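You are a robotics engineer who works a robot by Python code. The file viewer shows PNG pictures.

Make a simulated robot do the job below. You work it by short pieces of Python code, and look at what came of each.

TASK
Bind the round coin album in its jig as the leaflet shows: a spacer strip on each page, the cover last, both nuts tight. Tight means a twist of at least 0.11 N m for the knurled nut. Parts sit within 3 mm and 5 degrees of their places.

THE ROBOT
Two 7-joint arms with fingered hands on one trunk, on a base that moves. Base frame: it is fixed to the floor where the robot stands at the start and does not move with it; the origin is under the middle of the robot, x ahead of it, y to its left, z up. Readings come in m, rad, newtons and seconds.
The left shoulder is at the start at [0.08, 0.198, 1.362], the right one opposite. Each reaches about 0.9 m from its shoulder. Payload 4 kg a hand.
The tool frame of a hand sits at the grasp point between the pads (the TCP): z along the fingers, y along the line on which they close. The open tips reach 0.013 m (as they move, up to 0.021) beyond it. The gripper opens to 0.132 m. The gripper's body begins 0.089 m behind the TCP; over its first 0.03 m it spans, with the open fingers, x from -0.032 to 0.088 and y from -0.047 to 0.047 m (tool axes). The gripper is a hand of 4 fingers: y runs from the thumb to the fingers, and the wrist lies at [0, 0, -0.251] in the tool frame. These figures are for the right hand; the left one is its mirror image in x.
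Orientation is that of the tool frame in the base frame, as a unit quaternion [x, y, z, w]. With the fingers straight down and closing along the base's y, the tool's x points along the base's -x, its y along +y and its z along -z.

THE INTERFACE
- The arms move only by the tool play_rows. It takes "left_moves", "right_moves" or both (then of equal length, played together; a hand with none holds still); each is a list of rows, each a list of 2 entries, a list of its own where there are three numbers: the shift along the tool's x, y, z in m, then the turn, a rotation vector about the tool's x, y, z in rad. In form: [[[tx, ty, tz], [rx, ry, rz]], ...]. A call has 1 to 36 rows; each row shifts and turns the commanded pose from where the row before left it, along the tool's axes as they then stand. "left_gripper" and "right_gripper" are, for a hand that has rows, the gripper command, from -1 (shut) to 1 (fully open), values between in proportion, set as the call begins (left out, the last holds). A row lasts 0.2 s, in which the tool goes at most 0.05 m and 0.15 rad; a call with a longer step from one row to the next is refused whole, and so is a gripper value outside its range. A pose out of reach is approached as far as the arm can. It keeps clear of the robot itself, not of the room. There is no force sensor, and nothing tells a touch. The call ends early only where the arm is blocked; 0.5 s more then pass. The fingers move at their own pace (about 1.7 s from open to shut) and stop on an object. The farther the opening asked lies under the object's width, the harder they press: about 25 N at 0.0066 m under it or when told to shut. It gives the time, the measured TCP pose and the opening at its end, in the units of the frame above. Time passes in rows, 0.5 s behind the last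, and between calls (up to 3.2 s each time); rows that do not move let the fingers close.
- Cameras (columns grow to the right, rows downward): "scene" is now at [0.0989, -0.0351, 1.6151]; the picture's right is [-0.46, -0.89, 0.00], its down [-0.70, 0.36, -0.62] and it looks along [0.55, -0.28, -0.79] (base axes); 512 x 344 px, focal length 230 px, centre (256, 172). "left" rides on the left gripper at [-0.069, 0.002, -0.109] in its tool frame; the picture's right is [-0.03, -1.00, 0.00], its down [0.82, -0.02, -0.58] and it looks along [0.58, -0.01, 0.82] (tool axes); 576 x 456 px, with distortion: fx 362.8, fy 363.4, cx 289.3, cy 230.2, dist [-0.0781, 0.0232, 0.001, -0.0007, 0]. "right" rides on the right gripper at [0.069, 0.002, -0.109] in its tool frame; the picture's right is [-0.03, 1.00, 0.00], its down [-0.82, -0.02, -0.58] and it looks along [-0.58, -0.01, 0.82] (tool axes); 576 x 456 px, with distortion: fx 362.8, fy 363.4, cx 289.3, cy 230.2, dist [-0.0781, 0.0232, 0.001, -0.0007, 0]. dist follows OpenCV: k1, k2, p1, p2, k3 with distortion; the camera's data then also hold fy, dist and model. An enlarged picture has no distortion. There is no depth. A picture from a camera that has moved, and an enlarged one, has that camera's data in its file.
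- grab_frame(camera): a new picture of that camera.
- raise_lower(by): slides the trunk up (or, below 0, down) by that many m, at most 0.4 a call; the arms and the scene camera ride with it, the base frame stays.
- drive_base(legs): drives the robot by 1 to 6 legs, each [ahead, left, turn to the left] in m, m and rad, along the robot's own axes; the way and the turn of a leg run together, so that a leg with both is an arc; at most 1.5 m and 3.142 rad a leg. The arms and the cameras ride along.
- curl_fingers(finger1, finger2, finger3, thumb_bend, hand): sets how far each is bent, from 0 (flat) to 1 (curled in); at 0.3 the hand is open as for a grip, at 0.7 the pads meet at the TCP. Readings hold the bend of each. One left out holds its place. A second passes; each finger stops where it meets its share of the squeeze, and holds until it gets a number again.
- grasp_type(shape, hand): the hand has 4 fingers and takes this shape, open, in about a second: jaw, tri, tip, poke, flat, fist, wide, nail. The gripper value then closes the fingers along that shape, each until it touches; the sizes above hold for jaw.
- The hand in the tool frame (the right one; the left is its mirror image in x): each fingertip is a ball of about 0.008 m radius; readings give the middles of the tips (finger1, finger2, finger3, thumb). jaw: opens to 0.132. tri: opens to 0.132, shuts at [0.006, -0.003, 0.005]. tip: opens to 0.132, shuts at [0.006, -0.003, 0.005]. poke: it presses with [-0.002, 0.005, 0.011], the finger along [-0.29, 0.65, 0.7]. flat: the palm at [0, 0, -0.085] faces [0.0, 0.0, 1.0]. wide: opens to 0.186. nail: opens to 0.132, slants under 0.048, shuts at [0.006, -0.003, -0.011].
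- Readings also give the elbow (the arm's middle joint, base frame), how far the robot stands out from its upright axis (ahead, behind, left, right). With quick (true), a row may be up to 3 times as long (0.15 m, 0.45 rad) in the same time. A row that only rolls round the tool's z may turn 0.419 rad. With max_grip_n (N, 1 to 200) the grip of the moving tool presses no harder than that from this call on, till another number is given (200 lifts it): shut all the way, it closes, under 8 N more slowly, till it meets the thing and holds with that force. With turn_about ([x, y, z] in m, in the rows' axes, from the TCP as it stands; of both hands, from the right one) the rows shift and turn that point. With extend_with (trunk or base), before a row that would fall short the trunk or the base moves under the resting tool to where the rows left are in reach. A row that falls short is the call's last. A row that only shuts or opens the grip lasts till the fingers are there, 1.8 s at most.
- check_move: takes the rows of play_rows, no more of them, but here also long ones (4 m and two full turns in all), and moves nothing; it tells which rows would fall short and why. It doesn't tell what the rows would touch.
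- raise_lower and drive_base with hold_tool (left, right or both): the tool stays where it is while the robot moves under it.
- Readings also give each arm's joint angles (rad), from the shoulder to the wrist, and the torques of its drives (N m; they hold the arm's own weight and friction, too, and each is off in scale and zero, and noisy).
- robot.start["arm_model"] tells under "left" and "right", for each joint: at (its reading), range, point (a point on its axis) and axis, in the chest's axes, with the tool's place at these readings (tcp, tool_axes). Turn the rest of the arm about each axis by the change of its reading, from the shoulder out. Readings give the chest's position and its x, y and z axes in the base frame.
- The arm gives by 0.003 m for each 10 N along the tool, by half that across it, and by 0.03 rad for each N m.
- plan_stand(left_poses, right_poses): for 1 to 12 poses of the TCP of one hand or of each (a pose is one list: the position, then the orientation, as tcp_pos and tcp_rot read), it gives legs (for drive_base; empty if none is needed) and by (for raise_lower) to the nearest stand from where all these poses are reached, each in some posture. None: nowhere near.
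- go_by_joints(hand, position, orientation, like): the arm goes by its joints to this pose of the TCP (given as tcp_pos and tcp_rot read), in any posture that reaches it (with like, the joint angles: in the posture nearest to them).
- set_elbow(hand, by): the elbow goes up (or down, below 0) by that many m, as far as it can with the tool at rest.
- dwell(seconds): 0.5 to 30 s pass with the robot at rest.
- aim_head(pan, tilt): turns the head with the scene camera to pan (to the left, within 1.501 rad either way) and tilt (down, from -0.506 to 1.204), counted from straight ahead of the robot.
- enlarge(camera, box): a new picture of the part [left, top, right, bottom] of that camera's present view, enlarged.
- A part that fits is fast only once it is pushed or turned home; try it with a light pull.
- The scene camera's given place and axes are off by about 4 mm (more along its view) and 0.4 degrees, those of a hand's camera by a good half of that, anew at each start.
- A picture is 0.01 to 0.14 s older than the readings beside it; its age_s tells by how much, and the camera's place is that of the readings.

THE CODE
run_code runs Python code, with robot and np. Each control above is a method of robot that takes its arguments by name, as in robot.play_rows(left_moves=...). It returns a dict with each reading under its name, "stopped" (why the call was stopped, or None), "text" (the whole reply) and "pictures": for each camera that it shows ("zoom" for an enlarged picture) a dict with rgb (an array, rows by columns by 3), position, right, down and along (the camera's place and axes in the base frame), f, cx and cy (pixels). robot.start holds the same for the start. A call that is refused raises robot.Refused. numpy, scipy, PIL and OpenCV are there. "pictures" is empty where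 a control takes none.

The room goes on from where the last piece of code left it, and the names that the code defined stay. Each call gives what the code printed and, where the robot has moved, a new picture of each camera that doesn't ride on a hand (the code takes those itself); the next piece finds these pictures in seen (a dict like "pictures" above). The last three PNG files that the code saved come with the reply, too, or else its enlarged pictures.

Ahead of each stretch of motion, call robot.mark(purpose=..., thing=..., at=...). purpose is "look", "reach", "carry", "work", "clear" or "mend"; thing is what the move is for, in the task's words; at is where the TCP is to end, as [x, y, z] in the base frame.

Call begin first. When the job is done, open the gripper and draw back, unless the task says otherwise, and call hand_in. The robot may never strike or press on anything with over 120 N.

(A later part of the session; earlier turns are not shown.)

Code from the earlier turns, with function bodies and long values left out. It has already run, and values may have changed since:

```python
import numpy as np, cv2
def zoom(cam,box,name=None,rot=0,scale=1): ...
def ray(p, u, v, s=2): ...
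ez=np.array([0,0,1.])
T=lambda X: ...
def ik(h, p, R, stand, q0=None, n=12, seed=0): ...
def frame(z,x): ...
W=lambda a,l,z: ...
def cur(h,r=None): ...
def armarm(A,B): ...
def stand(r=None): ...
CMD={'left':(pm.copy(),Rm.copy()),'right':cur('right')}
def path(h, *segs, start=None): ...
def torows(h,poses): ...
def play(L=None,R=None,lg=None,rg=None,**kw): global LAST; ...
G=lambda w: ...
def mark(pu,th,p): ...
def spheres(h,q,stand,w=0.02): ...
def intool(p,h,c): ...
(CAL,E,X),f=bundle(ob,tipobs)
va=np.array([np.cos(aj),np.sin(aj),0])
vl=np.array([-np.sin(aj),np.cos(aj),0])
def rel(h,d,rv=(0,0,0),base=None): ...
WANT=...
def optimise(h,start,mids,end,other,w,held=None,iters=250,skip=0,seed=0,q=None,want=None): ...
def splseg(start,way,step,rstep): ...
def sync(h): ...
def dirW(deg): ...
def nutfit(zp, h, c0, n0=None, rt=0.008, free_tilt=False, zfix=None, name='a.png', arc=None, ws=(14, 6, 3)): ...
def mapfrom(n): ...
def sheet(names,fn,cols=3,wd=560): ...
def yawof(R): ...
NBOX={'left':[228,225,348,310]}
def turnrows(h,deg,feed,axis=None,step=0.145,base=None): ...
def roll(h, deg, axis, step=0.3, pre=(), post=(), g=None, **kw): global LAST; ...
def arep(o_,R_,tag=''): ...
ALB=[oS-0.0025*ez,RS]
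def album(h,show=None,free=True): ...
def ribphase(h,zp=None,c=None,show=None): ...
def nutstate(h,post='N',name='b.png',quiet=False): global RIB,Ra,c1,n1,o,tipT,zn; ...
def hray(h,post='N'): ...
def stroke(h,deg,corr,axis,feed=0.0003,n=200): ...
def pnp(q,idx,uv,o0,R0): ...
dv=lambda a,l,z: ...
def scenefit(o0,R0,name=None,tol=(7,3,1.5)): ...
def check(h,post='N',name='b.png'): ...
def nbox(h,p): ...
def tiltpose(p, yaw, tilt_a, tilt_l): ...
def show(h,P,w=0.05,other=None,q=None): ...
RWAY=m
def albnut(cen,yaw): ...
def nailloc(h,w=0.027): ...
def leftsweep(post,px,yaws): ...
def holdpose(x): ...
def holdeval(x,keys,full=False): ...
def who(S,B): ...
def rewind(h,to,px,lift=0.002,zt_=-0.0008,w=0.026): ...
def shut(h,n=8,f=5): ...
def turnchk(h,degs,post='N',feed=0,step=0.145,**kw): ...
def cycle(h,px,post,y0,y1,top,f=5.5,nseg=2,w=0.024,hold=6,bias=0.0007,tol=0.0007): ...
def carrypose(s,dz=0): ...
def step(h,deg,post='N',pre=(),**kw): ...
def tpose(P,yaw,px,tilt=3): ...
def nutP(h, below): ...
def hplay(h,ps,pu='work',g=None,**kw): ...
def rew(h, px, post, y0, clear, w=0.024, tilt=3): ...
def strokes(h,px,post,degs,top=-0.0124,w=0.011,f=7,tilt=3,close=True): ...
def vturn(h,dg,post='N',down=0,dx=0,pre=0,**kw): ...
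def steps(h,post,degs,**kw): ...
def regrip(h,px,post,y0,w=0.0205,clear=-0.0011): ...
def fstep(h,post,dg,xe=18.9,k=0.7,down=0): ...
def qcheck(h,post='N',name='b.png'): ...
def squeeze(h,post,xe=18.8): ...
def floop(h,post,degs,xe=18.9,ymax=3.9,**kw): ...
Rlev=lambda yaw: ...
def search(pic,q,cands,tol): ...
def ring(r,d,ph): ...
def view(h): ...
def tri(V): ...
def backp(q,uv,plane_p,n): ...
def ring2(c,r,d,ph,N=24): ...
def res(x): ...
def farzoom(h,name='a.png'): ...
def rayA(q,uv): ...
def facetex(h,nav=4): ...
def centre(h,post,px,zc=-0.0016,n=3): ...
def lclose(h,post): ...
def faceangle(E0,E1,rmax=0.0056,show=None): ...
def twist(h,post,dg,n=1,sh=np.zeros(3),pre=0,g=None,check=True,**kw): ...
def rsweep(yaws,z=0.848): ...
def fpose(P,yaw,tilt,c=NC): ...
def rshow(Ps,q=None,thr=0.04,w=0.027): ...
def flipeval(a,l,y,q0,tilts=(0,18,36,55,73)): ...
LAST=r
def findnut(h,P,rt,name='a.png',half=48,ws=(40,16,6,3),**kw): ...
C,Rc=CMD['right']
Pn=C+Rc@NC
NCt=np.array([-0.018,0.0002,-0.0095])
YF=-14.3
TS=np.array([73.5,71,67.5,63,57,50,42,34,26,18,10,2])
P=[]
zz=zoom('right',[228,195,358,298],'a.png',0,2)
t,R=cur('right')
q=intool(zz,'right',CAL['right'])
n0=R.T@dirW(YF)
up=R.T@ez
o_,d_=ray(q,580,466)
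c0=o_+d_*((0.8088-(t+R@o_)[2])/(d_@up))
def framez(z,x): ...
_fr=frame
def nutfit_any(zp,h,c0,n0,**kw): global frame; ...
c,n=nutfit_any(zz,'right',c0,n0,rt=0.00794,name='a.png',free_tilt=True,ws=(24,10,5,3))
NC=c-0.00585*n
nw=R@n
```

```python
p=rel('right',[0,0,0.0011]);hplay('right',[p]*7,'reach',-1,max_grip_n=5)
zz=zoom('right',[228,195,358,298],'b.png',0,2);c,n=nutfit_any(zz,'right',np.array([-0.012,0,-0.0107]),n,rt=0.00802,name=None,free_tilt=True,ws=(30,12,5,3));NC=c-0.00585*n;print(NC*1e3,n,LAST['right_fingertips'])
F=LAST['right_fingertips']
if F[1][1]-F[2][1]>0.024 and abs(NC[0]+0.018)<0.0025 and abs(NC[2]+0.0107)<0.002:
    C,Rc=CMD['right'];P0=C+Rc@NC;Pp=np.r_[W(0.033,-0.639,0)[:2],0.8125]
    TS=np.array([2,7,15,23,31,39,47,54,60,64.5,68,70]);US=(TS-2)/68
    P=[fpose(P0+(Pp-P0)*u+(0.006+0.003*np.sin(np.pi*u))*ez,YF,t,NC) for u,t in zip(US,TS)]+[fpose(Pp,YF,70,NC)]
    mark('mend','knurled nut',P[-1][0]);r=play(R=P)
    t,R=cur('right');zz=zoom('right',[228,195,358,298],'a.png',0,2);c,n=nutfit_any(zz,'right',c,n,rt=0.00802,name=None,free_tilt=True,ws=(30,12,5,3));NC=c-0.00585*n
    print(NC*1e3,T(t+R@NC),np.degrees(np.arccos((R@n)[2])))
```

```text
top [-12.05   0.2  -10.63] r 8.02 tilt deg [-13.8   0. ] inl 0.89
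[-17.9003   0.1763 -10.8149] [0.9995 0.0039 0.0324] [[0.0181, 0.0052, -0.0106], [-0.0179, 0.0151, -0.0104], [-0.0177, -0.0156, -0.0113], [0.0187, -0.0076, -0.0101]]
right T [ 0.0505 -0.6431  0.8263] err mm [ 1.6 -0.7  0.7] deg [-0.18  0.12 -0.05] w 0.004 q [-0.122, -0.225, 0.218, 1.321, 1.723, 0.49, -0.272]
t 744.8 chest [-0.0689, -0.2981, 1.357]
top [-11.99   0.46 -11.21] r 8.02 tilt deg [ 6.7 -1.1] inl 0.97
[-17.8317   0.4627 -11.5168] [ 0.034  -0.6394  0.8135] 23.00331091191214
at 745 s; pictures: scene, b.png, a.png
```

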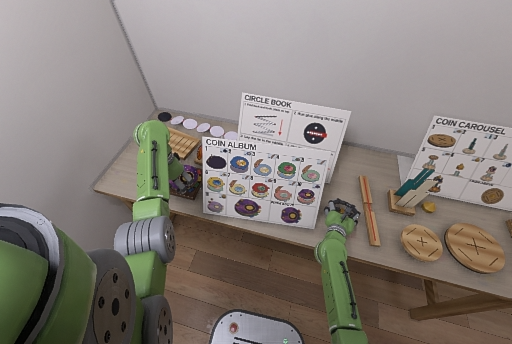

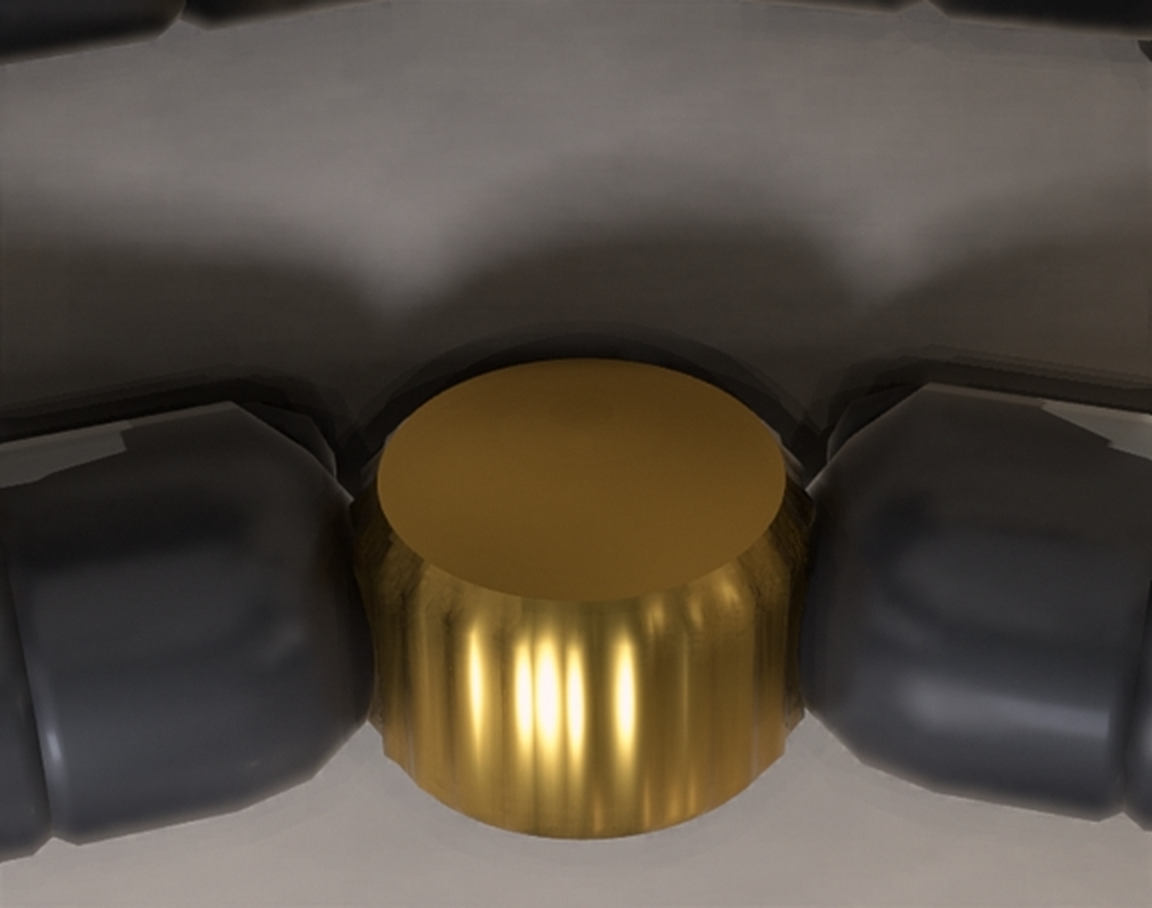

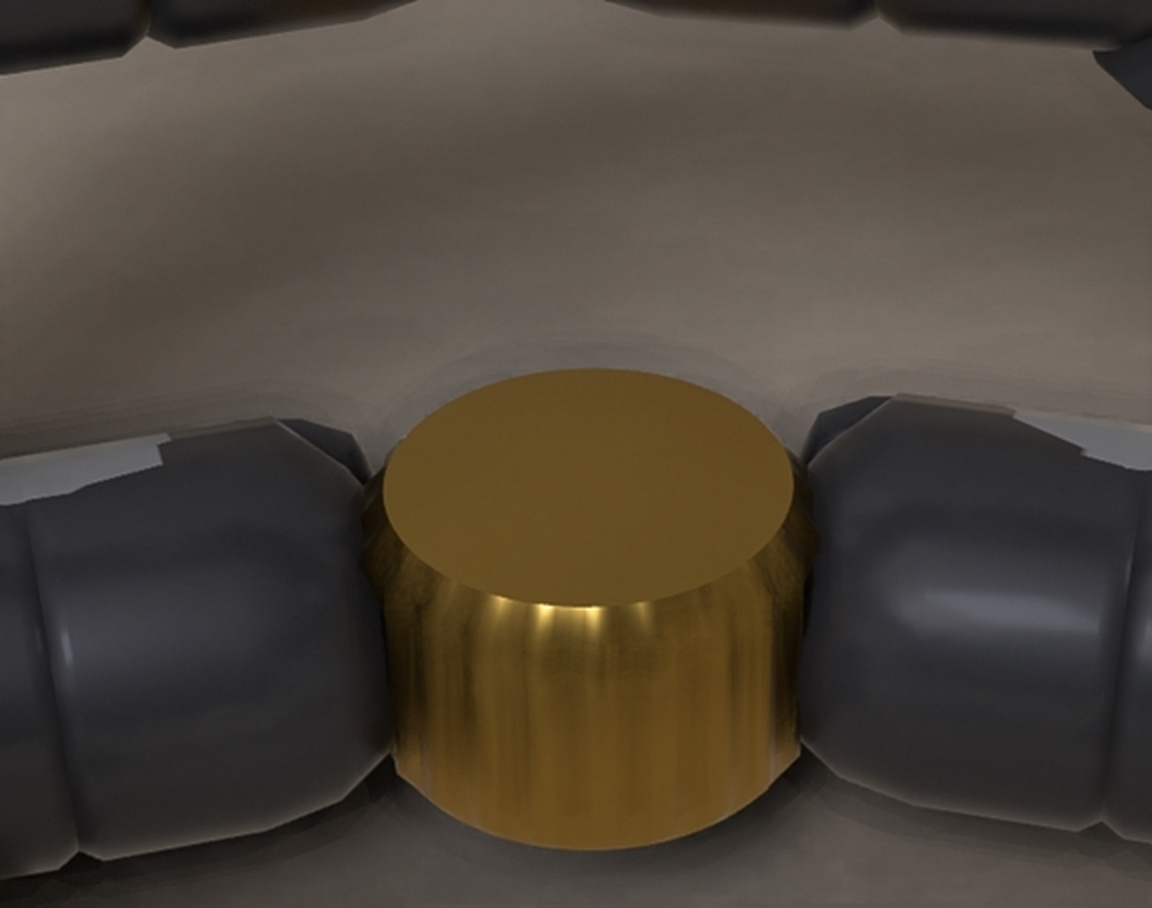

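```python
C,Rc=CMD['right'];hplay('right',[(C-0.003*ez,Rc),(C-0.0039*ez,Rc)],'mend');print(LAST['right_joint torques'],T(cur('right')[0]+cur('right')[1]@NC))
hplay('right',[CMD['right']]*2,'clear',G(0.028),max_grip_n=200)
zz=zoom('right',[228,205,358,308],'a.png',0,2)
```

```text
[0.09, 4.52, 8.85, 8.97, -0.5, -0.2, -0.06] [ 0.0316 -0.6392  0.8099]
at 747 s; pictures: scene, a.png
```

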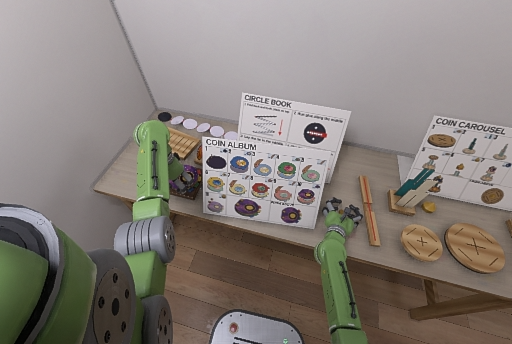

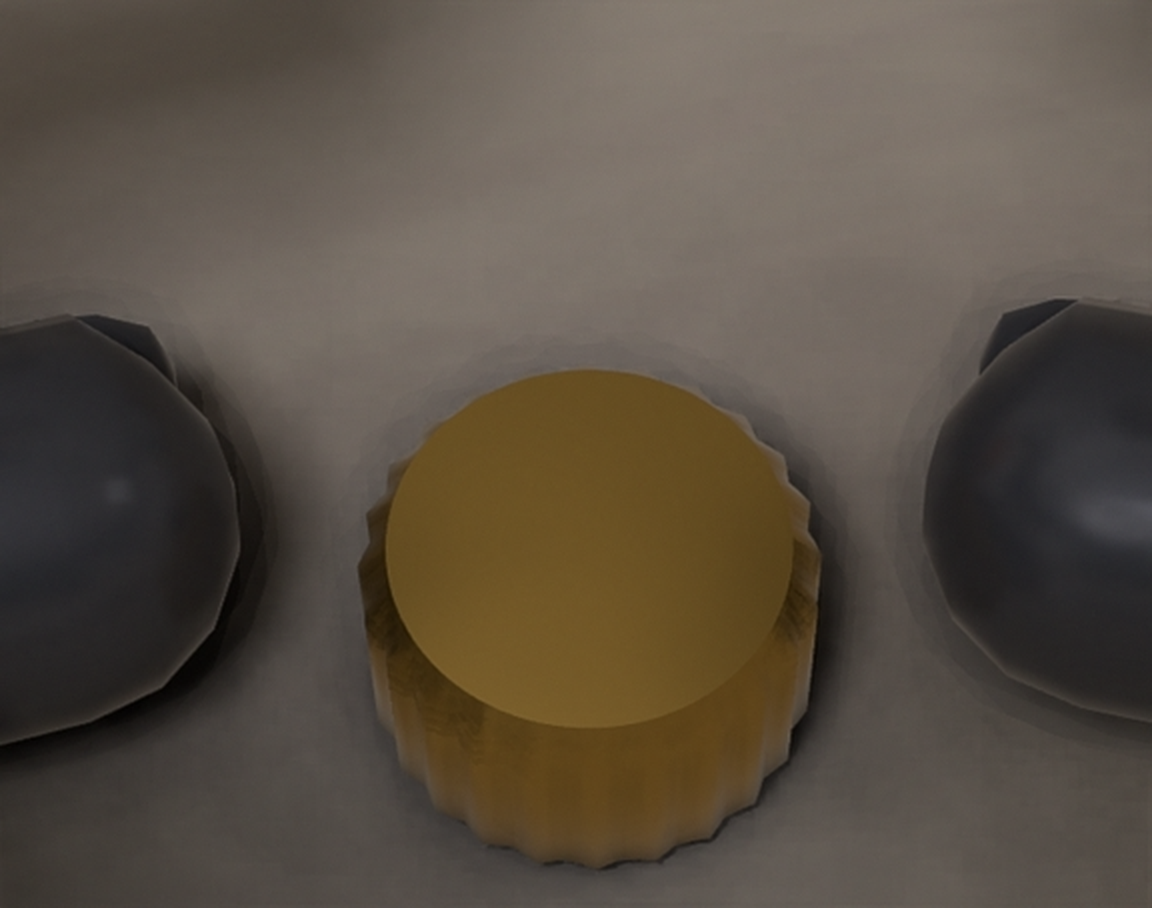

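```python
t,R=cur('right');q=intool(zz,'right',CAL['right']);up=R.T@ez;o_,d_=ray(q,590,548);c0=o_+d_*((0.8113-(t+R@o_)[2])/(d_@up))
c,n=nutfit_any(zz,'right',c0,up,rt=0.008,name=None,ws=(24,10,5,3));N2=t+R@c;print(T(N2))
C,Rc=CMD['right'];Pn=C+Rc@c;cc0=c.copy();cc1=np.array([-0.018,0,0.006])
TS=np.array([69,65.5,60.5,54,47,39.5,32,24.5,17,10,5,3]);P=[]
for i,t_ in enumerate(TS):
    u=(i+1)/len(TS);y=YF+(-40-YF)*max(0,(u-0.4)/0.6)**1.3
    P.append(fpose(Pn+0.024*u*ez,y,t_,cc0*(1-u)+np.array([-0.018,0,-0.018])*u))
P=path('right',(P,0.04,0.14)) if False else P
print(max(np.linalg.norm(r_[1]) for r_ in torows('right',P)));rshow(P[::2]+P[-1:],thr=0.03,w=0.028)
```

```text
top [-16.93   0.37 -14.41] r 8.0 tilt deg [-0. -0.] inl 0.9
[ 0.0292 -0.6386  0.8119]
0.14670348630076044
[ 0.0493 -0.643   0.8234] [-0.13 -0.27  0.28  1.34  1.84  0.51 -0.4 ] {'leaf': 0.026, 'table': 0.003} 0.026
[ 0.0512 -0.6435  0.8242] [-0.1  -0.35  0.48  1.3   2.24  0.63 -0.86] {'leaf': 0.029, 'table': 0.007} 0.022
[ 0.0528 -0.6441  0.8226] [-0.06 -0.35  0.66  1.23  2.52  0.93 -1.28] {'table': 0.01} 0.019
[ 0.0523 -0.6463  0.82  ] [-0.03 -0.23  0.75  1.09  2.52  1.32 -1.45] {'table': 0.012} 0.026
[ 0.0496 -0.6483  0.8176] [ 0.01 -0.03  0.77  0.89  2.5   1.64 -1.53] {'table': 0.014} 0.046
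[ 0.0458 -0.6497  0.8167] [ 0.06  0.15  0.73  0.7   2.51  1.83 -1.53] {'table': 0.018} 0.055
[ 0.0445 -0.6506  0.8177] [ 0.07  0.19  0.71  0.68  2.52  1.86 -1.47] {'table': 0.019} 0.056
at 747 s; pictures: none, as the robot has not moved
```

```python
mark('reach','knurled nut',P[-1][0]);r=play(R=P);print(T(cur('left')[0]),LAST['left_joint angles'])
mark('mend','knurled nut',CMD['right'][0])
r=robot.drive_base(legs=[[0.213,0.280,-0.012]],hold_tool='right');LAST=r;print(r['stopped'],r['time'],r['robot x, y, heading'],T(np.array(r['chest position'])),T(cur('right')[0]),T(cur('left')[0]),r['right_joint angles'],r['left_joint angles'])
```

```text
right T [ 0.0444 -0.6512  0.8177] err mm [-0.2 -0.5 -0. ] deg [0.05 0.34 0.02] w 0.0264 q [0.073, 0.208, 0.674, 0.667, 2.534, 1.826, -1.459]
t 749.7 chest [-0.0683, -0.2993, 1.3563]
[-0.0743 -0.0332  0.8996] [0.428, -0.068, 1.148, 0.642, 0.784, -2.161, -1.553]
None 757.1 [0.2107, -0.0852, -0.277] [-0.3505 -0.1526  1.3558] [ 0.046  -0.6515  0.8184] [0.127  0.2523 0.8997] [0.834, -0.168, 0.929, 0.848, 2.539, 1.894, -2.264] [0.428, -0.065, 1.145, 0.641, 0.782, -2.159, -1.553]
at 757 s; pictures: scene
```

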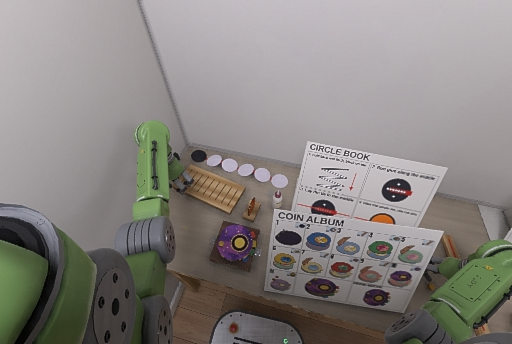

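```python
CMD['right']=cur('right');CMD['left']=cur('left');CMD['right']=sync('right');st=stand()
cN,z=findnut('right',N2,0.008,name='a.png');t,R=cur('right');N2=t+R@cN
o_,R_=scenefit(W(-0.024,0.0406,0.852),Rlev(-1.85),'s.png',tol=(12,4,1.5))
SLp=spheres('left',np.array(LAST['left_joint angles']),st,0.03)
SR,qsR=rsweep([60,20,-20,-55]);print('arms',armarm(SR,SLp))
FP=W(0.0225,0.0392,0.847)
pick=tpose(N2-0.0040*ez,-40,-0.018);lift=(pick[0]+0.02*ez,pick[1]);hovF=tpose(FP+(0.008+0.018+0.0077)*ez,50,-0.018)
mids=[(lift[0]+dv(0.015,-0.005,0.06),lift[1])]+[(p,frame(R_[:,2],dirW(y))) for (p,R_),y in zip(RWAY[::-1],(-45,-35,-18,5))]+[tiltpose(W(0.0,-0.03,1.0),35,0,0),(hovF[0]+0.04*ez,hovF[1])]
P=splseg(lift,mids+[hovF],0.045,0.14);print(len(P));qq=ik('right',*lift,st,q0=np.array(LAST['right_joint angles']))[0][0];q_=show('right',P,0.02,SLp,qq)
```

```text
14 rms 0.8258617049376228 d [ 0.4  1.7 -0.4] [ 0.11  0.11 -0.01]
top [-20.17   0.89   5.45] r 8.0 tilt deg [-0. -0.] inl 0.92
[ 0.0302 -0.6394  0.812 ]
stars 15 rms 0.12 corr mm [ 0.5  0.  -0.3] deg [ 0.37 -0.08 -0.01]
scene near post base [-0.0235  0.0408  0.8517] centre [-0.0028  0.0001  0.8515] yaw -1.86 n (a,l) deg [-0.1  -0.37]
[array([-0.89,  0.12,  0.79,  0.73,  0.63, -1.93,  2.09]), array([-0.89,  0.1 ,  0.9 ,  0.6 ,  0.61, -1.88,  2.06]), array([-0.89,  0.37,  0.16,  1.25,  0.75, -2.14,  2.21]), array([-0.89,  0.14,  0.74,  0.78,  2.51,  1.96, -2.32]), array([-0.89,  0.52, -0.16,  1.43,  2.39,  2.17, -2.44]), array([-0.89,  0.31,  0.29,  1.16,  0.73, -2.11,  2.19])]
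60 [-0.89  0.52 -0.16  1.43  2.39  2.17 -2.44] {'jig': 0.003} 0.052
20 [-0.88  0.52 -0.16  1.44  2.34  2.19 -1.76] {'jig': 0.012, 'coin': 0.032} 0.052
-20 [-0.87  0.51 -0.17  1.46  2.29  2.24 -1.11] {'jig': 0.013} 0.052
-55 [-0.88  0.5  -0.17  1.47  2.24  2.31 -0.54] {'jig': 0.007} 0.052
arms 0.048
27
[ 0.0546 -0.6544  0.861 ] [ 0.83 -0.18  1.03  0.85  2.46  2.03 -2.33] {'col': 0.022}
[ 0.068  -0.6604  0.9025] [ 0.83 -0.15  1.1   0.83  2.42  2.14 -2.37] {'col': 0.026}
[ 0.0851 -0.6673  0.9426] [ 0.84 -0.11  1.15  0.82  2.41  2.22 -2.37] {'col': 0.033}
[ 0.1043 -0.6689  0.9822] [ 0.82 -0.08  1.2   0.83  2.4   2.28 -2.35] {'col': 0.038}
[ 0.1229 -0.6593  1.0207] [ 0.76 -0.08  1.28  0.84  2.32  2.32 -2.34] {'col': 0.037}
[ 0.1392 -0.6385  1.0559] [ 0.65 -0.11  1.37  0.85  2.18  2.37 -2.36] {'col': 0.032}
[ 0.1523 -0.6092  1.086 ] [ 0.53 -0.15  1.47  0.84  2.03  2.4  -2.39] {'col': 0.025}
[ 0.1614 -0.573   1.1092] [ 0.4  -0.21  1.57  0.83  1.89  2.43 -2.41] {'col': 0.017}
[ 0.1654 -0.5318  1.1239] [ 0.28 -0.28  1.65  0.85  1.81  2.46 -2.42] {'col': 0.01}
[ 0.1638 -0.4883  1.1306] [ 0.18 -0.36  1.66  0.96  1.74  2.54 -2.46] {'col': 0.006}
[ 0.1561 -0.445   1.1313] [ 0.1  -0.45  1.66  1.1   1.71  2.6  -2.47] {'col': 0.006, 'q6': 0.039}
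[ 0.1422 -0.4033  1.1281] [ 0.02 -0.57  1.66  1.25  1.74  2.63 -2.44] {'col': 0.01, 'q6': 0.035}
[ 0.1217 -0.3647  1.1228] [-0.04 -0.69  1.62  1.45  1.81  2.63 -2.39] {'col': 0.015, 'q6': 0.034}
[ 0.0946 -0.3305  1.1171] [-0.1  -0.79  1.54  1.67  1.88  2.63 -2.34] {'leaf': 0.038, 'col': 0.02, 'q6': 0.035}
[ 0.0632 -0.3001  1.1113] [-0.16 -0.87  1.42  1.9   1.96  2.61 -2.3 ] {'leaf': 0.034, 'col': 0.024, 'q6': 0.037}
[ 0.0307 -0.271   1.1046] [-0.24 -0.92  1.3   2.08  2.03  2.59 -2.25] {'leaf': 0.041, 'col': 0.029, 'q6': 0.04}
[ 0.0005 -0.2402  1.0959] [-0.36 -0.95  1.22  2.19  2.06  2.59 -2.2 ] {'col': 0.036, 'q6': 0.041}
[-0.0217 -0.2051  1.0838] [-0.51 -0.97  1.24  2.14  2.03  2.62 -2.19] {'col': 0.043, 'q6': 0.036}
[-0.0301 -0.1713  1.0707] [-0.62 -0.97  1.37  1.94  1.97  2.68 -2.23] {'q6': 0.027}
[-0.03   -0.1392  1.0568] [-0.69 -0.91  1.5   1.68  1.94  2.73 -2.29] {'leaf': 0.036, 'q6': 0.019}
[-0.0246 -0.1066  1.0415] [-0.75 -0.78  1.58  1.38  1.93  2.76 -2.36] {'leaf': 0.019, 'q6': 0.015}
[-0.0147 -0.0712  1.0233] [-0.79 -0.57  1.57  1.09  1.94  2.75 -2.41] {'leaf': 0.014, 'q6': 0.016}
[-0.0017 -0.0345  1.0027] [-0.82 -0.33  1.44  0.9   2.    2.7  -2.44] {'leaf': 0.03, 'q6': 0.024}
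[0.0122 0.0007 0.9802] [-0.85 -0.13  1.24  0.85  2.09  2.59 -2.42] {'q6': 0.041}
[0.0253 0.0322 0.9524] [-0.87  0.02  1.03  0.86  2.21  2.42 -2.38] {}
[0.0339 0.0522 0.9148] [-0.88  0.12  0.84  0.88  2.34  2.23 -2.3 ] {}
[0.0344 0.0534 0.871 ] [-0.88  0.15  0.71  0.88  2.44  2.08 -2.21] {'jig': 0.008}
at 757 s; pictures: scene, a.png, s.png
```

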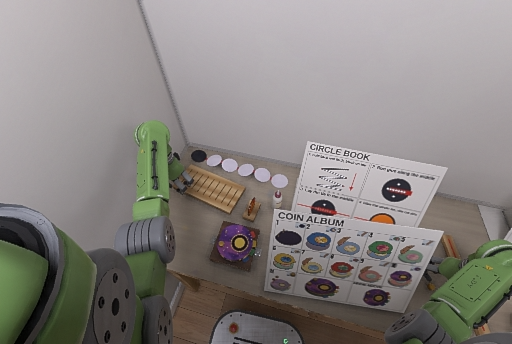

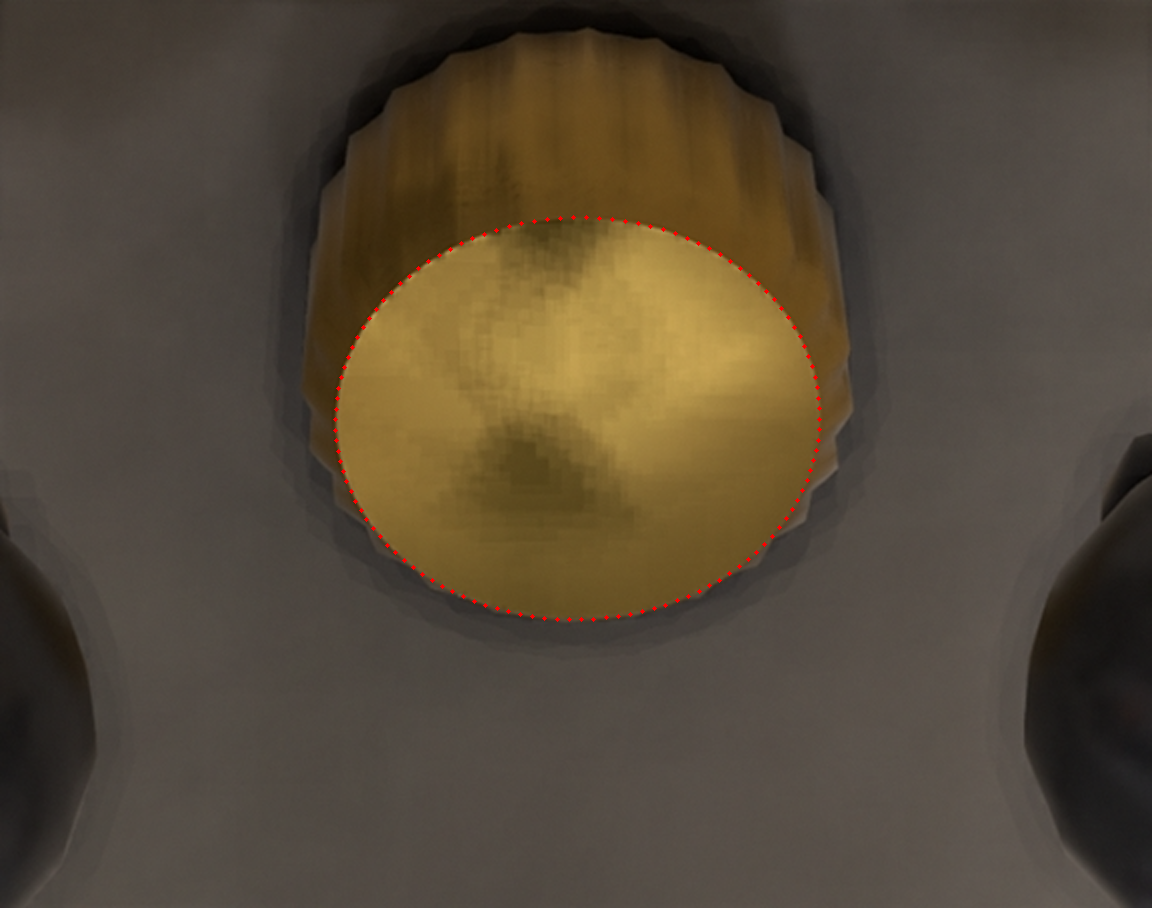

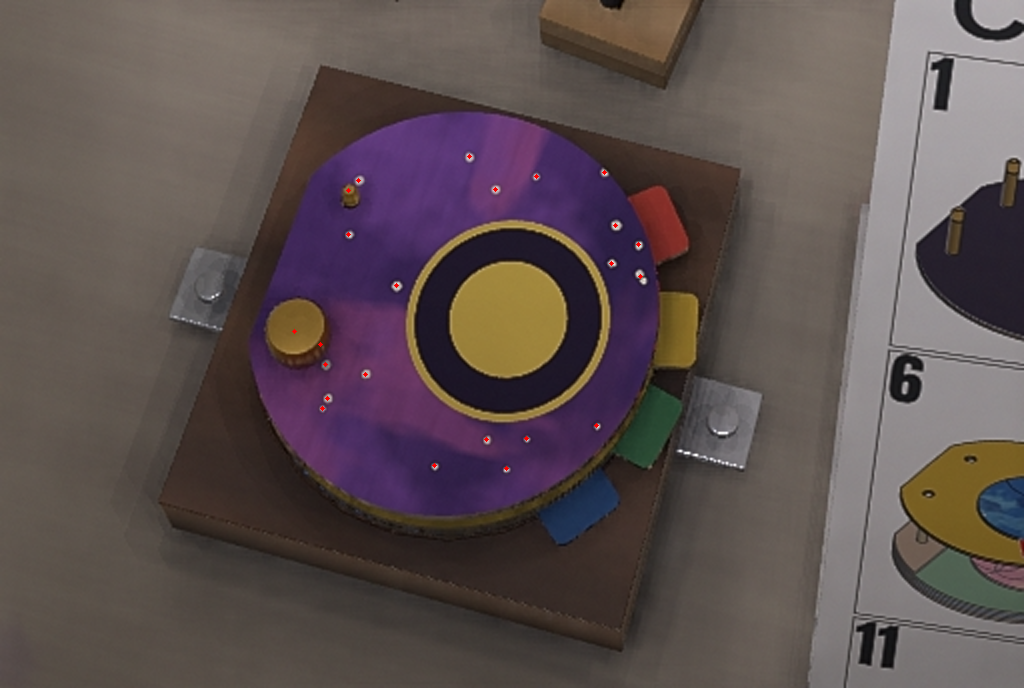

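```python
want=dict(WANT);want.update(jig=0.0,col=0.02,leaf=0.032,q6=0.02,table=0,bar=0.02,leaf2=0.03,leafbase=0.02)
m=optimise('right',mids[0],mids[1:-1],mids[-1],SLp,0.02,q=qq,iters=600,want=want)
m=optimise('right',mids[0],m,mids[-1],SLp,0.02,q=qq,iters=600,want=want,seed=1)
P=splseg(lift,[mids[0]]+m+[mids[-1],hovF],0.045,0.14);print(len(P));q_=show('right',P,0.02,SLp,qq)
```

```text
399 cost 0.0153 rows 25.5 {'leaf': 0.032, 'jig': 0.045, 'arms': 0.048, 'col': 0.02, 'q6': np.float64(0.023)}
450 cost 0.015 rows 24.9 {'leaf': 0.032, 'jig': 0.045, 'arms': 0.048, 'col': 0.021, 'q6': np.float64(0.035)}
27
[ 0.0552 -0.6543  0.8603] [ 0.83 -0.17  1.02  0.85  2.46  2.03 -2.31] {'col': 0.022}
[ 0.0649 -0.6599  0.9024] [ 0.85 -0.15  1.11  0.82  2.44  2.15 -2.46] {'col': 0.025}
[ 0.0752 -0.6631  0.94  ] [ 0.89 -0.12  1.19  0.78  2.46  2.25 -2.64] {'col': 0.031}
[ 0.0937 -0.6535  0.9775] [ 0.83 -0.11  1.28  0.76  2.39  2.33 -2.71] {'col': 0.032}
[ 0.1141 -0.6327  1.0035] [ 0.69 -0.14  1.35  0.77  2.22  2.36 -2.64] {'leaf': 0.045, 'col': 0.027}
[ 0.1308 -0.6101  1.0206] [ 0.55 -0.14  1.39  0.75  2.05  2.39 -2.54] {'leaf': 0.04, 'col': 0.027}
[ 0.1461 -0.5834  1.0351] [ 0.41 -0.13  1.42  0.7   1.86  2.43 -2.45] {'col': 0.03}
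[ 0.1603 -0.547   1.0501] [ 0.26 -0.12  1.45  0.64  1.68  2.47 -2.37] {'leaf': 0.04, 'col': 0.033}
[ 0.1683 -0.5061  1.0626] [ 0.13 -0.15  1.5   0.63  1.57  2.51 -2.31] {'col': 0.03}
[ 0.1692 -0.4638  1.0728] [ 0.01 -0.23  1.55  0.69  1.51  2.53 -2.27] {'col': 0.024}
[ 0.1634 -0.4215  1.0811] [-0.1  -0.36  1.61  0.8   1.5   2.52 -2.22] {'col': 0.021}
[ 0.1511 -0.3804  1.0885] [-0.2  -0.51  1.65  0.97  1.53  2.5  -2.18] {'col': 0.027}
[ 0.1328 -0.3415  1.0957] [-0.3  -0.67  1.66  1.18  1.57  2.47 -2.13] {'leaf': 0.043, 'col': 0.033}
[ 0.1093 -0.3058  1.1036] [-0.41 -0.81  1.64  1.39  1.62  2.45 -2.08] {'leaf': 0.035, 'col': 0.038}
[ 0.0811 -0.2738  1.1124] [-0.52 -0.93  1.63  1.58  1.64  2.45 -2.03] {'leaf': 0.031, 'col': 0.044}
[ 0.0502 -0.2444  1.1209] [-0.64 -1.03  1.61  1.73  1.64  2.48 -2.  ] {'leaf': 0.04}
[ 0.0185 -0.2149  1.1261] [-0.76 -1.1   1.6   1.83  1.63  2.53 -1.97] {}
[-0.0101 -0.1825  1.1231] [-0.87 -1.12  1.62  1.85  1.64  2.58 -1.95] {'q6': 0.042}
[-0.0271 -0.1477  1.1062] [-0.91 -1.07  1.63  1.75  1.71  2.62 -1.97] {'q6': 0.036}
[-0.0315 -0.116   1.082 ] [-0.91 -0.96  1.63  1.59  1.81  2.63 -2.01] {'q6': 0.035}
[-0.0284 -0.0858  1.055 ] [-0.89 -0.8   1.61  1.4   1.91  2.62 -2.07] {'leaf': 0.034, 'q6': 0.036}
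[-0.0201 -0.0559  1.0272] [-0.87 -0.62  1.54  1.2   2.01  2.58 -2.12] {'leaf': 0.031, 'q6': 0.041}
[-0.0079 -0.0257  1.0006] [-0.87 -0.42  1.43  1.03  2.11  2.52 -2.18] {'leaf': 0.041}
[0.0066 0.004  0.9768] [-0.87 -0.23  1.3   0.9   2.2   2.43 -2.23] {}
[0.0223 0.0327 0.9507] [-0.88 -0.05  1.14  0.8   2.29  2.31 -2.26] {}
[0.0337 0.0523 0.9142] [-0.88  0.07  0.97  0.75  2.39  2.16 -2.25] {}
[0.0344 0.0534 0.871 ] [-0.88  0.1   0.84  0.75  2.47  2.01 -2.18] {'jig': 0.008}
at 757 s; pictures: none, as the robot has not moved
```

```python
C,Rc=CMD['right'];dxy=Rc@np.array([cN[0]+0.018,cN[1]-0.0002,0]);dxy[2]=0;up=Rc.T@ez
# the nut's top moves along 'up' in the tool as the hand sinks
dz=(cN[2]+0.0140)/(-up[2]);dxy=Rc@np.array([cN[0]+up[0]*dz+0.018,cN[1]+up[1]*dz-0.0002,0]);print(dxy*1e3,dz)
hplay('right',[(C+dxy-0.4*dz*ez,Rc),(C+dxy-0.85*dz*ez,Rc),(C+dxy-dz*ez,Rc)],'reach')
zz=zoom('right',NBOX['right'],'a.png',0,2);c,n=nutfit(zz,'right',np.array([-0.018,0,-0.014]),name=None,ws=(40,16,6,3));print(LAST['right_joint torques'],T(cur('right')[0]))
```

```text
[-1.1963  0.6468 -0.0599] 0.019470615077157572
top [-18.69   0.04 -13.98] r 8.0 tilt deg [-0.  0.] inl 0.94
[-0.02, 6.97, 13.31, 9.16, -0.03, 0.04, -0.06] [ 0.0441 -0.651   0.7996]
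at 759 s; pictures: scene, a.png
```

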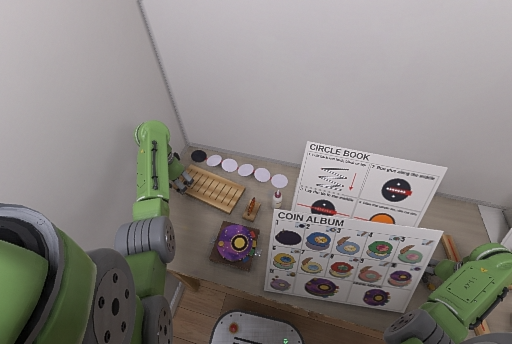

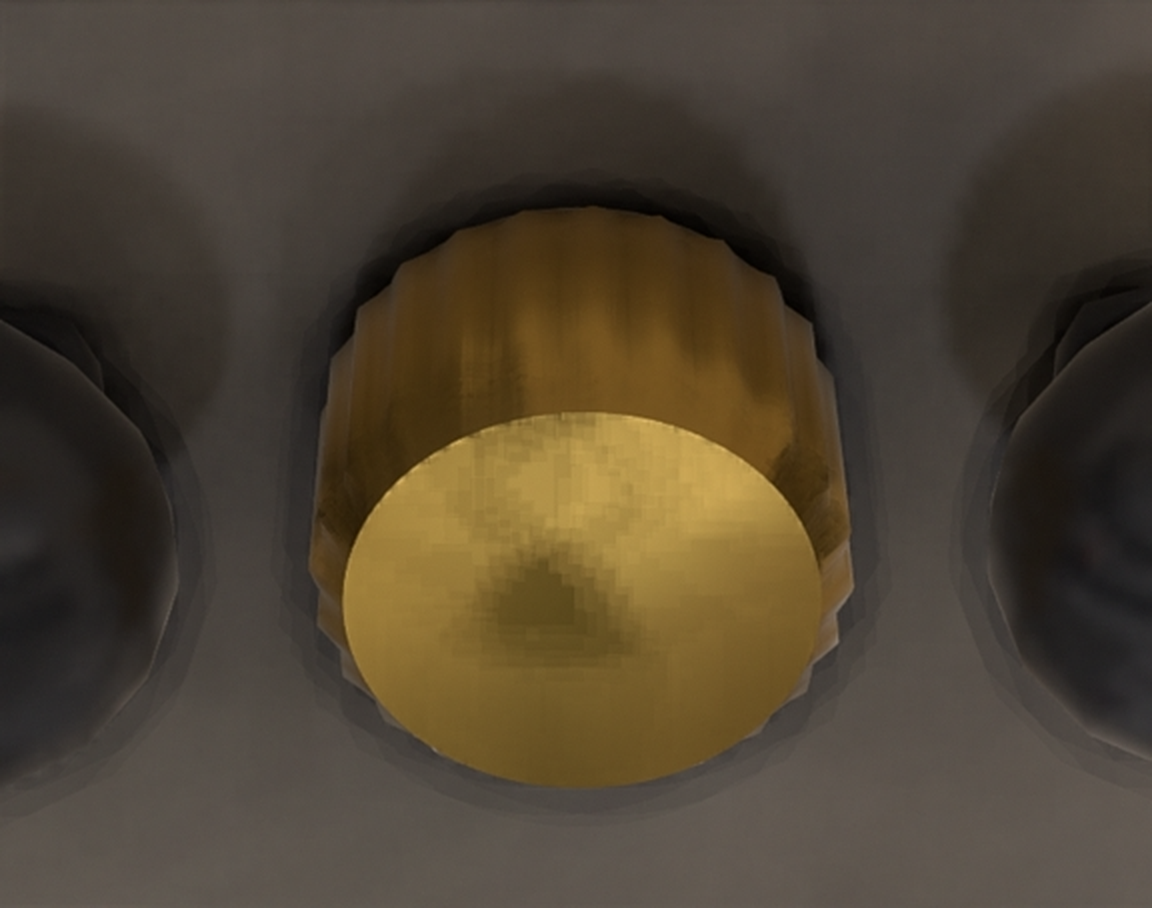

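```python
p=rel('right',[-0.0008,0,0.0005]);hplay('right',[p]*7,'reach',-1,max_grip_n=5)
ARC=lambda a:(np.abs(np.sin(np.radians(a)))<0.93)
zz=zoom('right',NBOX['right'],'b.png',0,2);c,n=nutfit(zz,'right',np.array([-0.018,0,-0.0145]),name=None,ws=(30,12,5,3),arc=ARC)
F=LAST['right_fingertips'];print(F)
if F[1][1]-F[2][1]>0.024 and abs(c[0]+0.018)<0.0012:
    C,Rc=CMD['right'];hplay('right',[(C+0.008*ez,Rc),(C+0.018*ez,Rc)],'carry')
    zz=zoom('right',NBOX['right'],'a.png',0,2);c,n=nutfit(zz,'right',c,name=None,free_tilt=True,ws=(30,12,5,3),arc=ARC);print(n)
    P=splseg(CMD['right'],[mids[0]]+m+[mids[-1],hovF],0.045,0.14);print(robot.check_move(right_moves=torows('right',P))['text'][:200])
```

```text
top [-17.61   0.01 -15.35] r 8.0 tilt deg [-0. -0.] inl 0.96
[[0.0181, 0.0048, -0.011], [-0.0182, 0.0156, -0.011], [-0.018, -0.0154, -0.0112], [0.0189, -0.0078, -0.0105]]
top [-17.86   0.01 -15.06] r 8.0 tilt deg [ 0.1 -0.2] inl 0.94
[ 0.0529  0.0004 -0.9986]
every row is in reach
right fingertips at the last pose, as now bent (base frame): [[0.663, -0.013, 0.884], [0.638, -0.041, 0.882], [0.622, -0.016, 0.882], [0.658, -0.003, 0.884]]
at 762 s; pictures: scene, b.png, a.png
```

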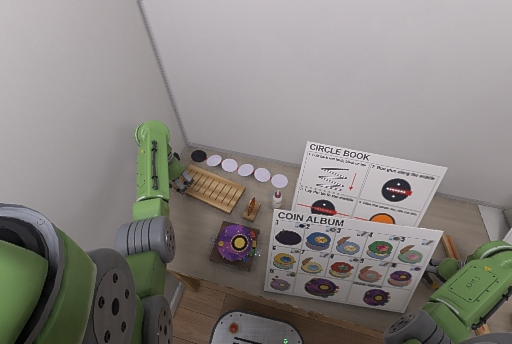

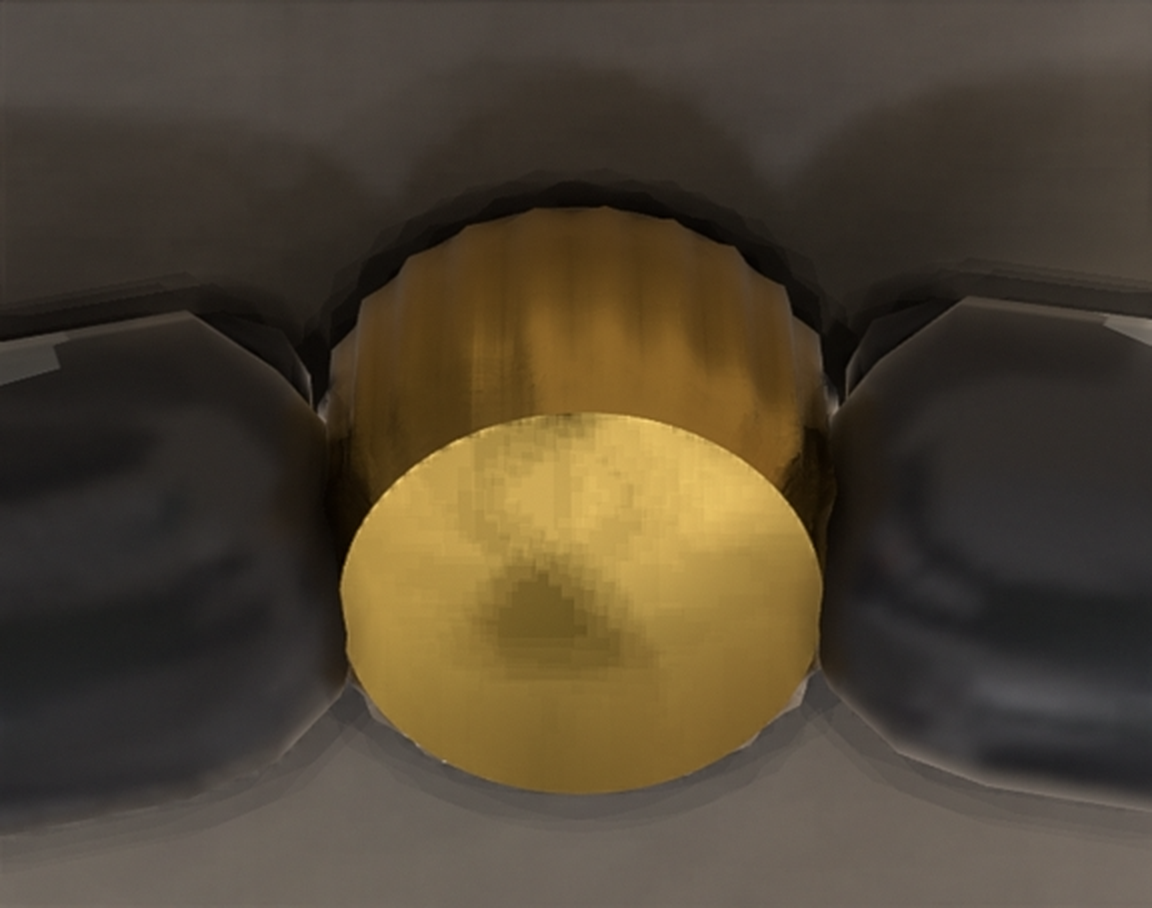

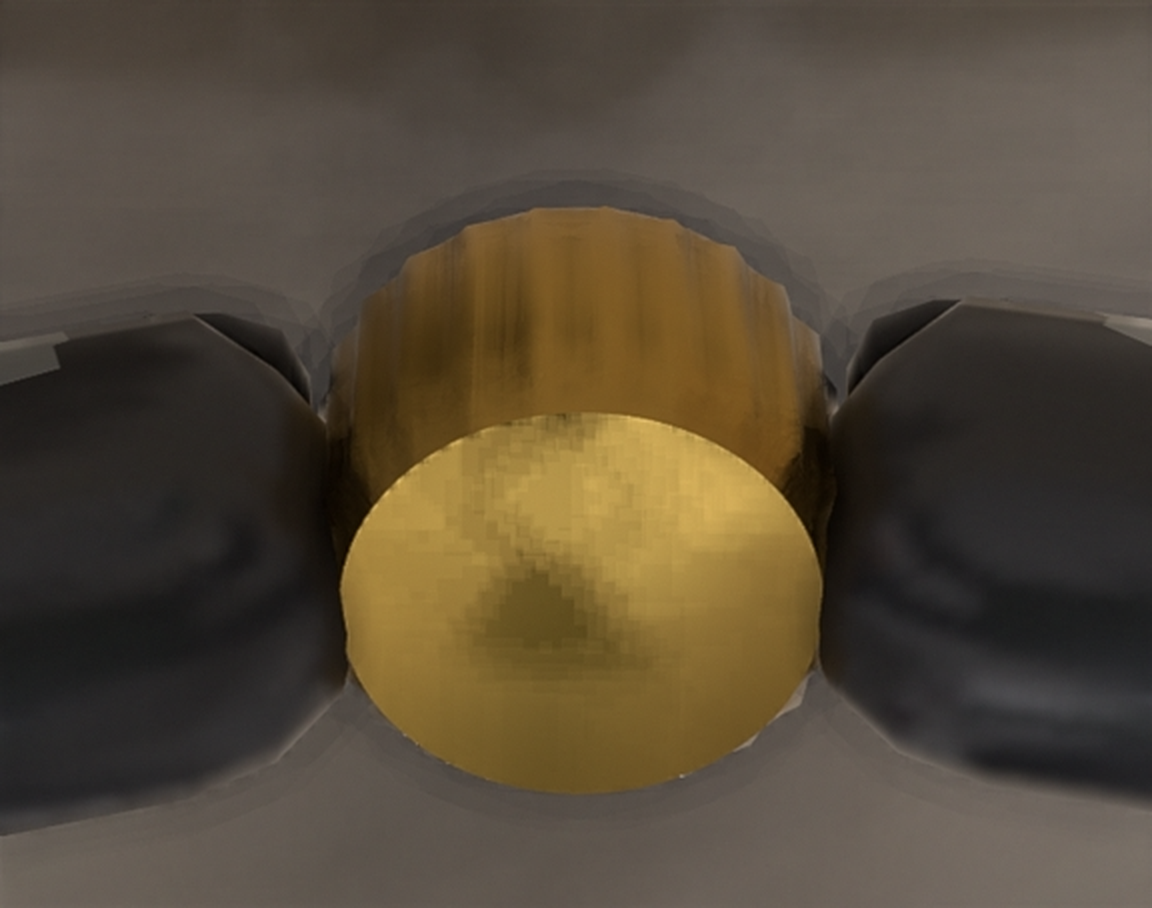

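```python
P=P[:-1]+[((P[-2][0]*0.35+P[-1][0]*0.65),P[-1][1]),P[-1]]
mark('carry','knurled nut',P[-1][0]);r=play(R=P)
ALB[:]=[W(-0.0212,0.0407,0.8462),Rlev(-1.86)]
o,Ra=album('right','b.png');zz=zoom('right',[230,190,356,290],'a.png',0,2);c,n=nutfit(zz,'right',c,n0=n,name=None,free_tilt=True,ws=(30,12,5,3),arc=ARC);print(n,Ra[:,2],(o+Ra@[0.044,0,0.0078])*1e3)
```

```text
right T [0.035  0.0528 0.8707] err mm [ 0.4 -0.8 -0.3] deg [-0.06  0.25 -0.15] w 0.0046 q [-0.88, 0.113, 0.845, 0.775, 2.435, 2.075, -2.215]
t 769.0 chest [0.2142, -0.0866, 1.3452]
stars 13 rms 0.24 corr mm [-0.6 -0.6  0.2] deg [-0.33 -0.11 -0.02]
 near post base [-0.022   0.0407  0.846 ] centre [-0.0014 -0.      0.8462] yaw -1.88 n (a,l) deg [-0.1   0.33]
top [-17.42  -0.05 -14.8 ] r 8.0 tilt deg [-0.5 -0.7] inl 0.93
[ 0.0656 -0.0079 -0.9978] [ 0.0513 -0.0064 -0.9987] [-19.5747  -1.2913  15.9371]
at 769 s; pictures: scene, b.png, a.png
```

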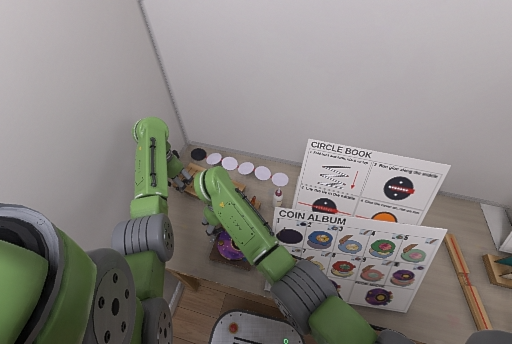

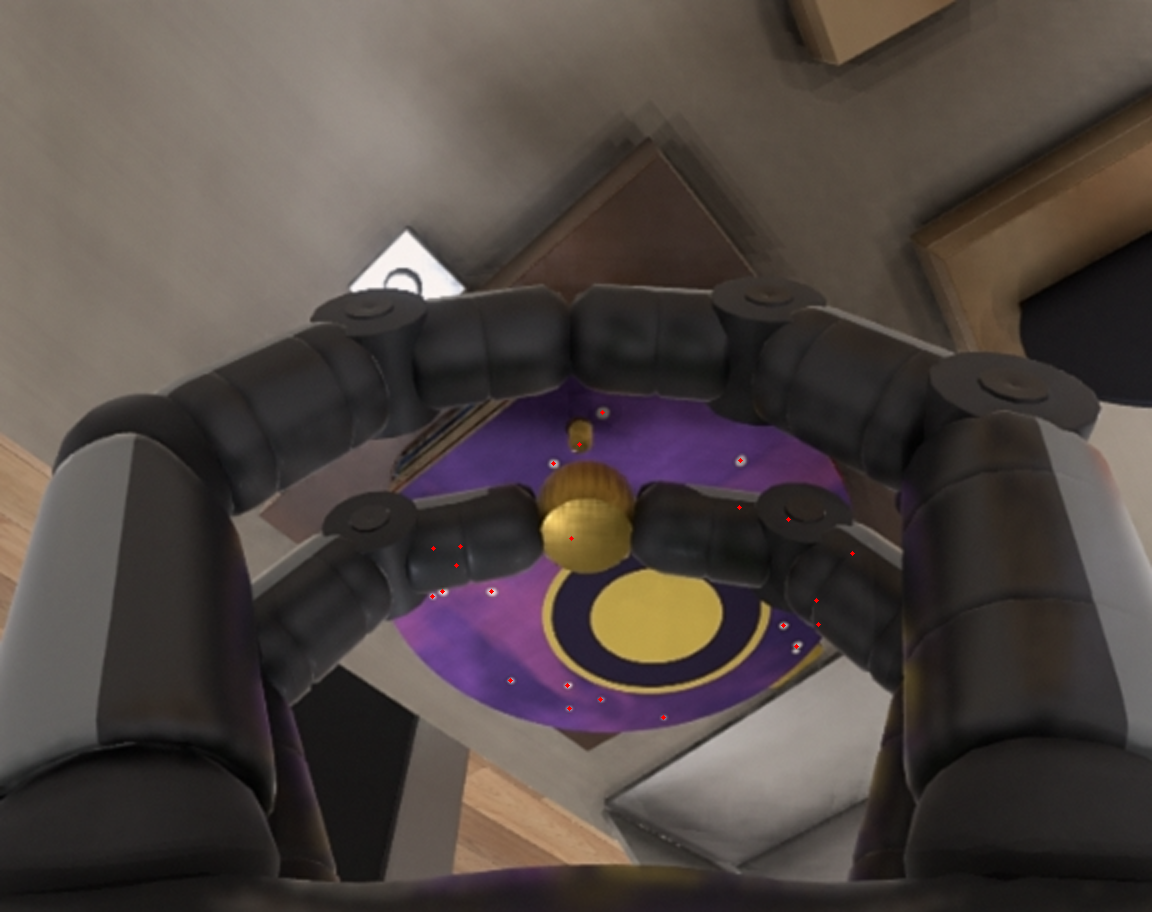

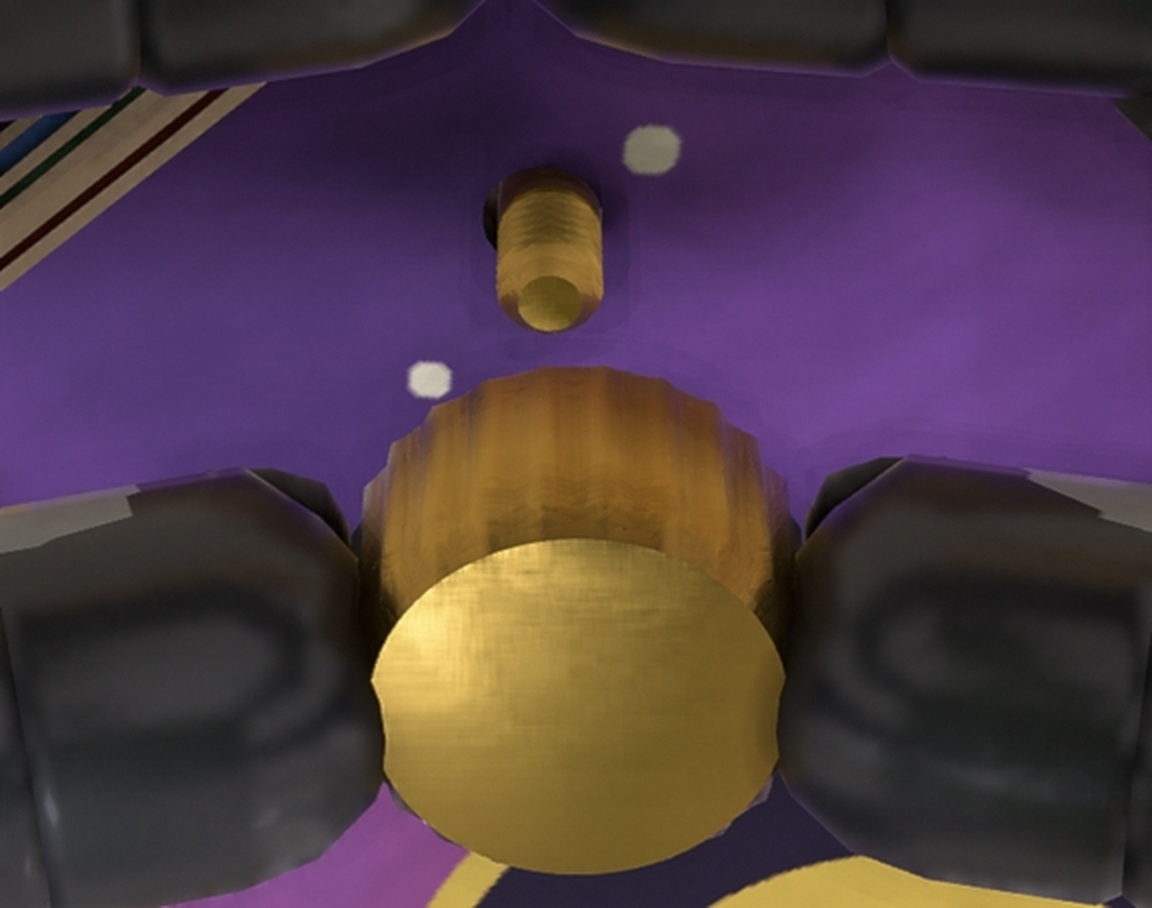

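```python
qf=intool(zz,'right',CAL['right'])
def rayAq(q,uv):
    o_,d_=ray(q,*uv);return Ra.T@(o_-o),Ra.T@d_
p_,d_=rayAq(qf,(549,168));e=p_+d_*(-p_[2]/d_[2]);hd_=np.r_[d_[:2],0];hd_/=np.linalg.norm(hd_);ax=e+0.0025*hd_;print('axis',ax*1e3)
p_,d_=rayAq(qf,(549.5,304));s_=((ax-p_)[:2]@d_[:2])/(d_[:2]@d_[:2]);tipA=p_+s_*d_;print('tip',tipA*1e3)
w_=[rayAq(qf,(u,240)) for u in (497,603)];print('dia',np.linalg.norm((w_[0][0]+w_[0][1]*((0.003-w_[0][0][2])/w_[0][1][2]))-(w_[1][0]+w_[1][1]*((0.003-w_[1][0][2])/w_[1][1][2])))*1e3)
hole=c-0.0117*n;print('hole in album',Ra.T@(hole-o)*1e3,'offset',(Ra.T@(hole-o)-tipA)*1e3)
```

```text
axis [44.4043  0.1432  0.    ]
tip [44.4417  0.1121  8.3433]
dia 5.003481669405667
hole in album [45.3932 -0.5819 26.904 ] offset [ 0.9515 -0.694  18.5607]
at 769 s; pictures: none, as the robot has not moved
```

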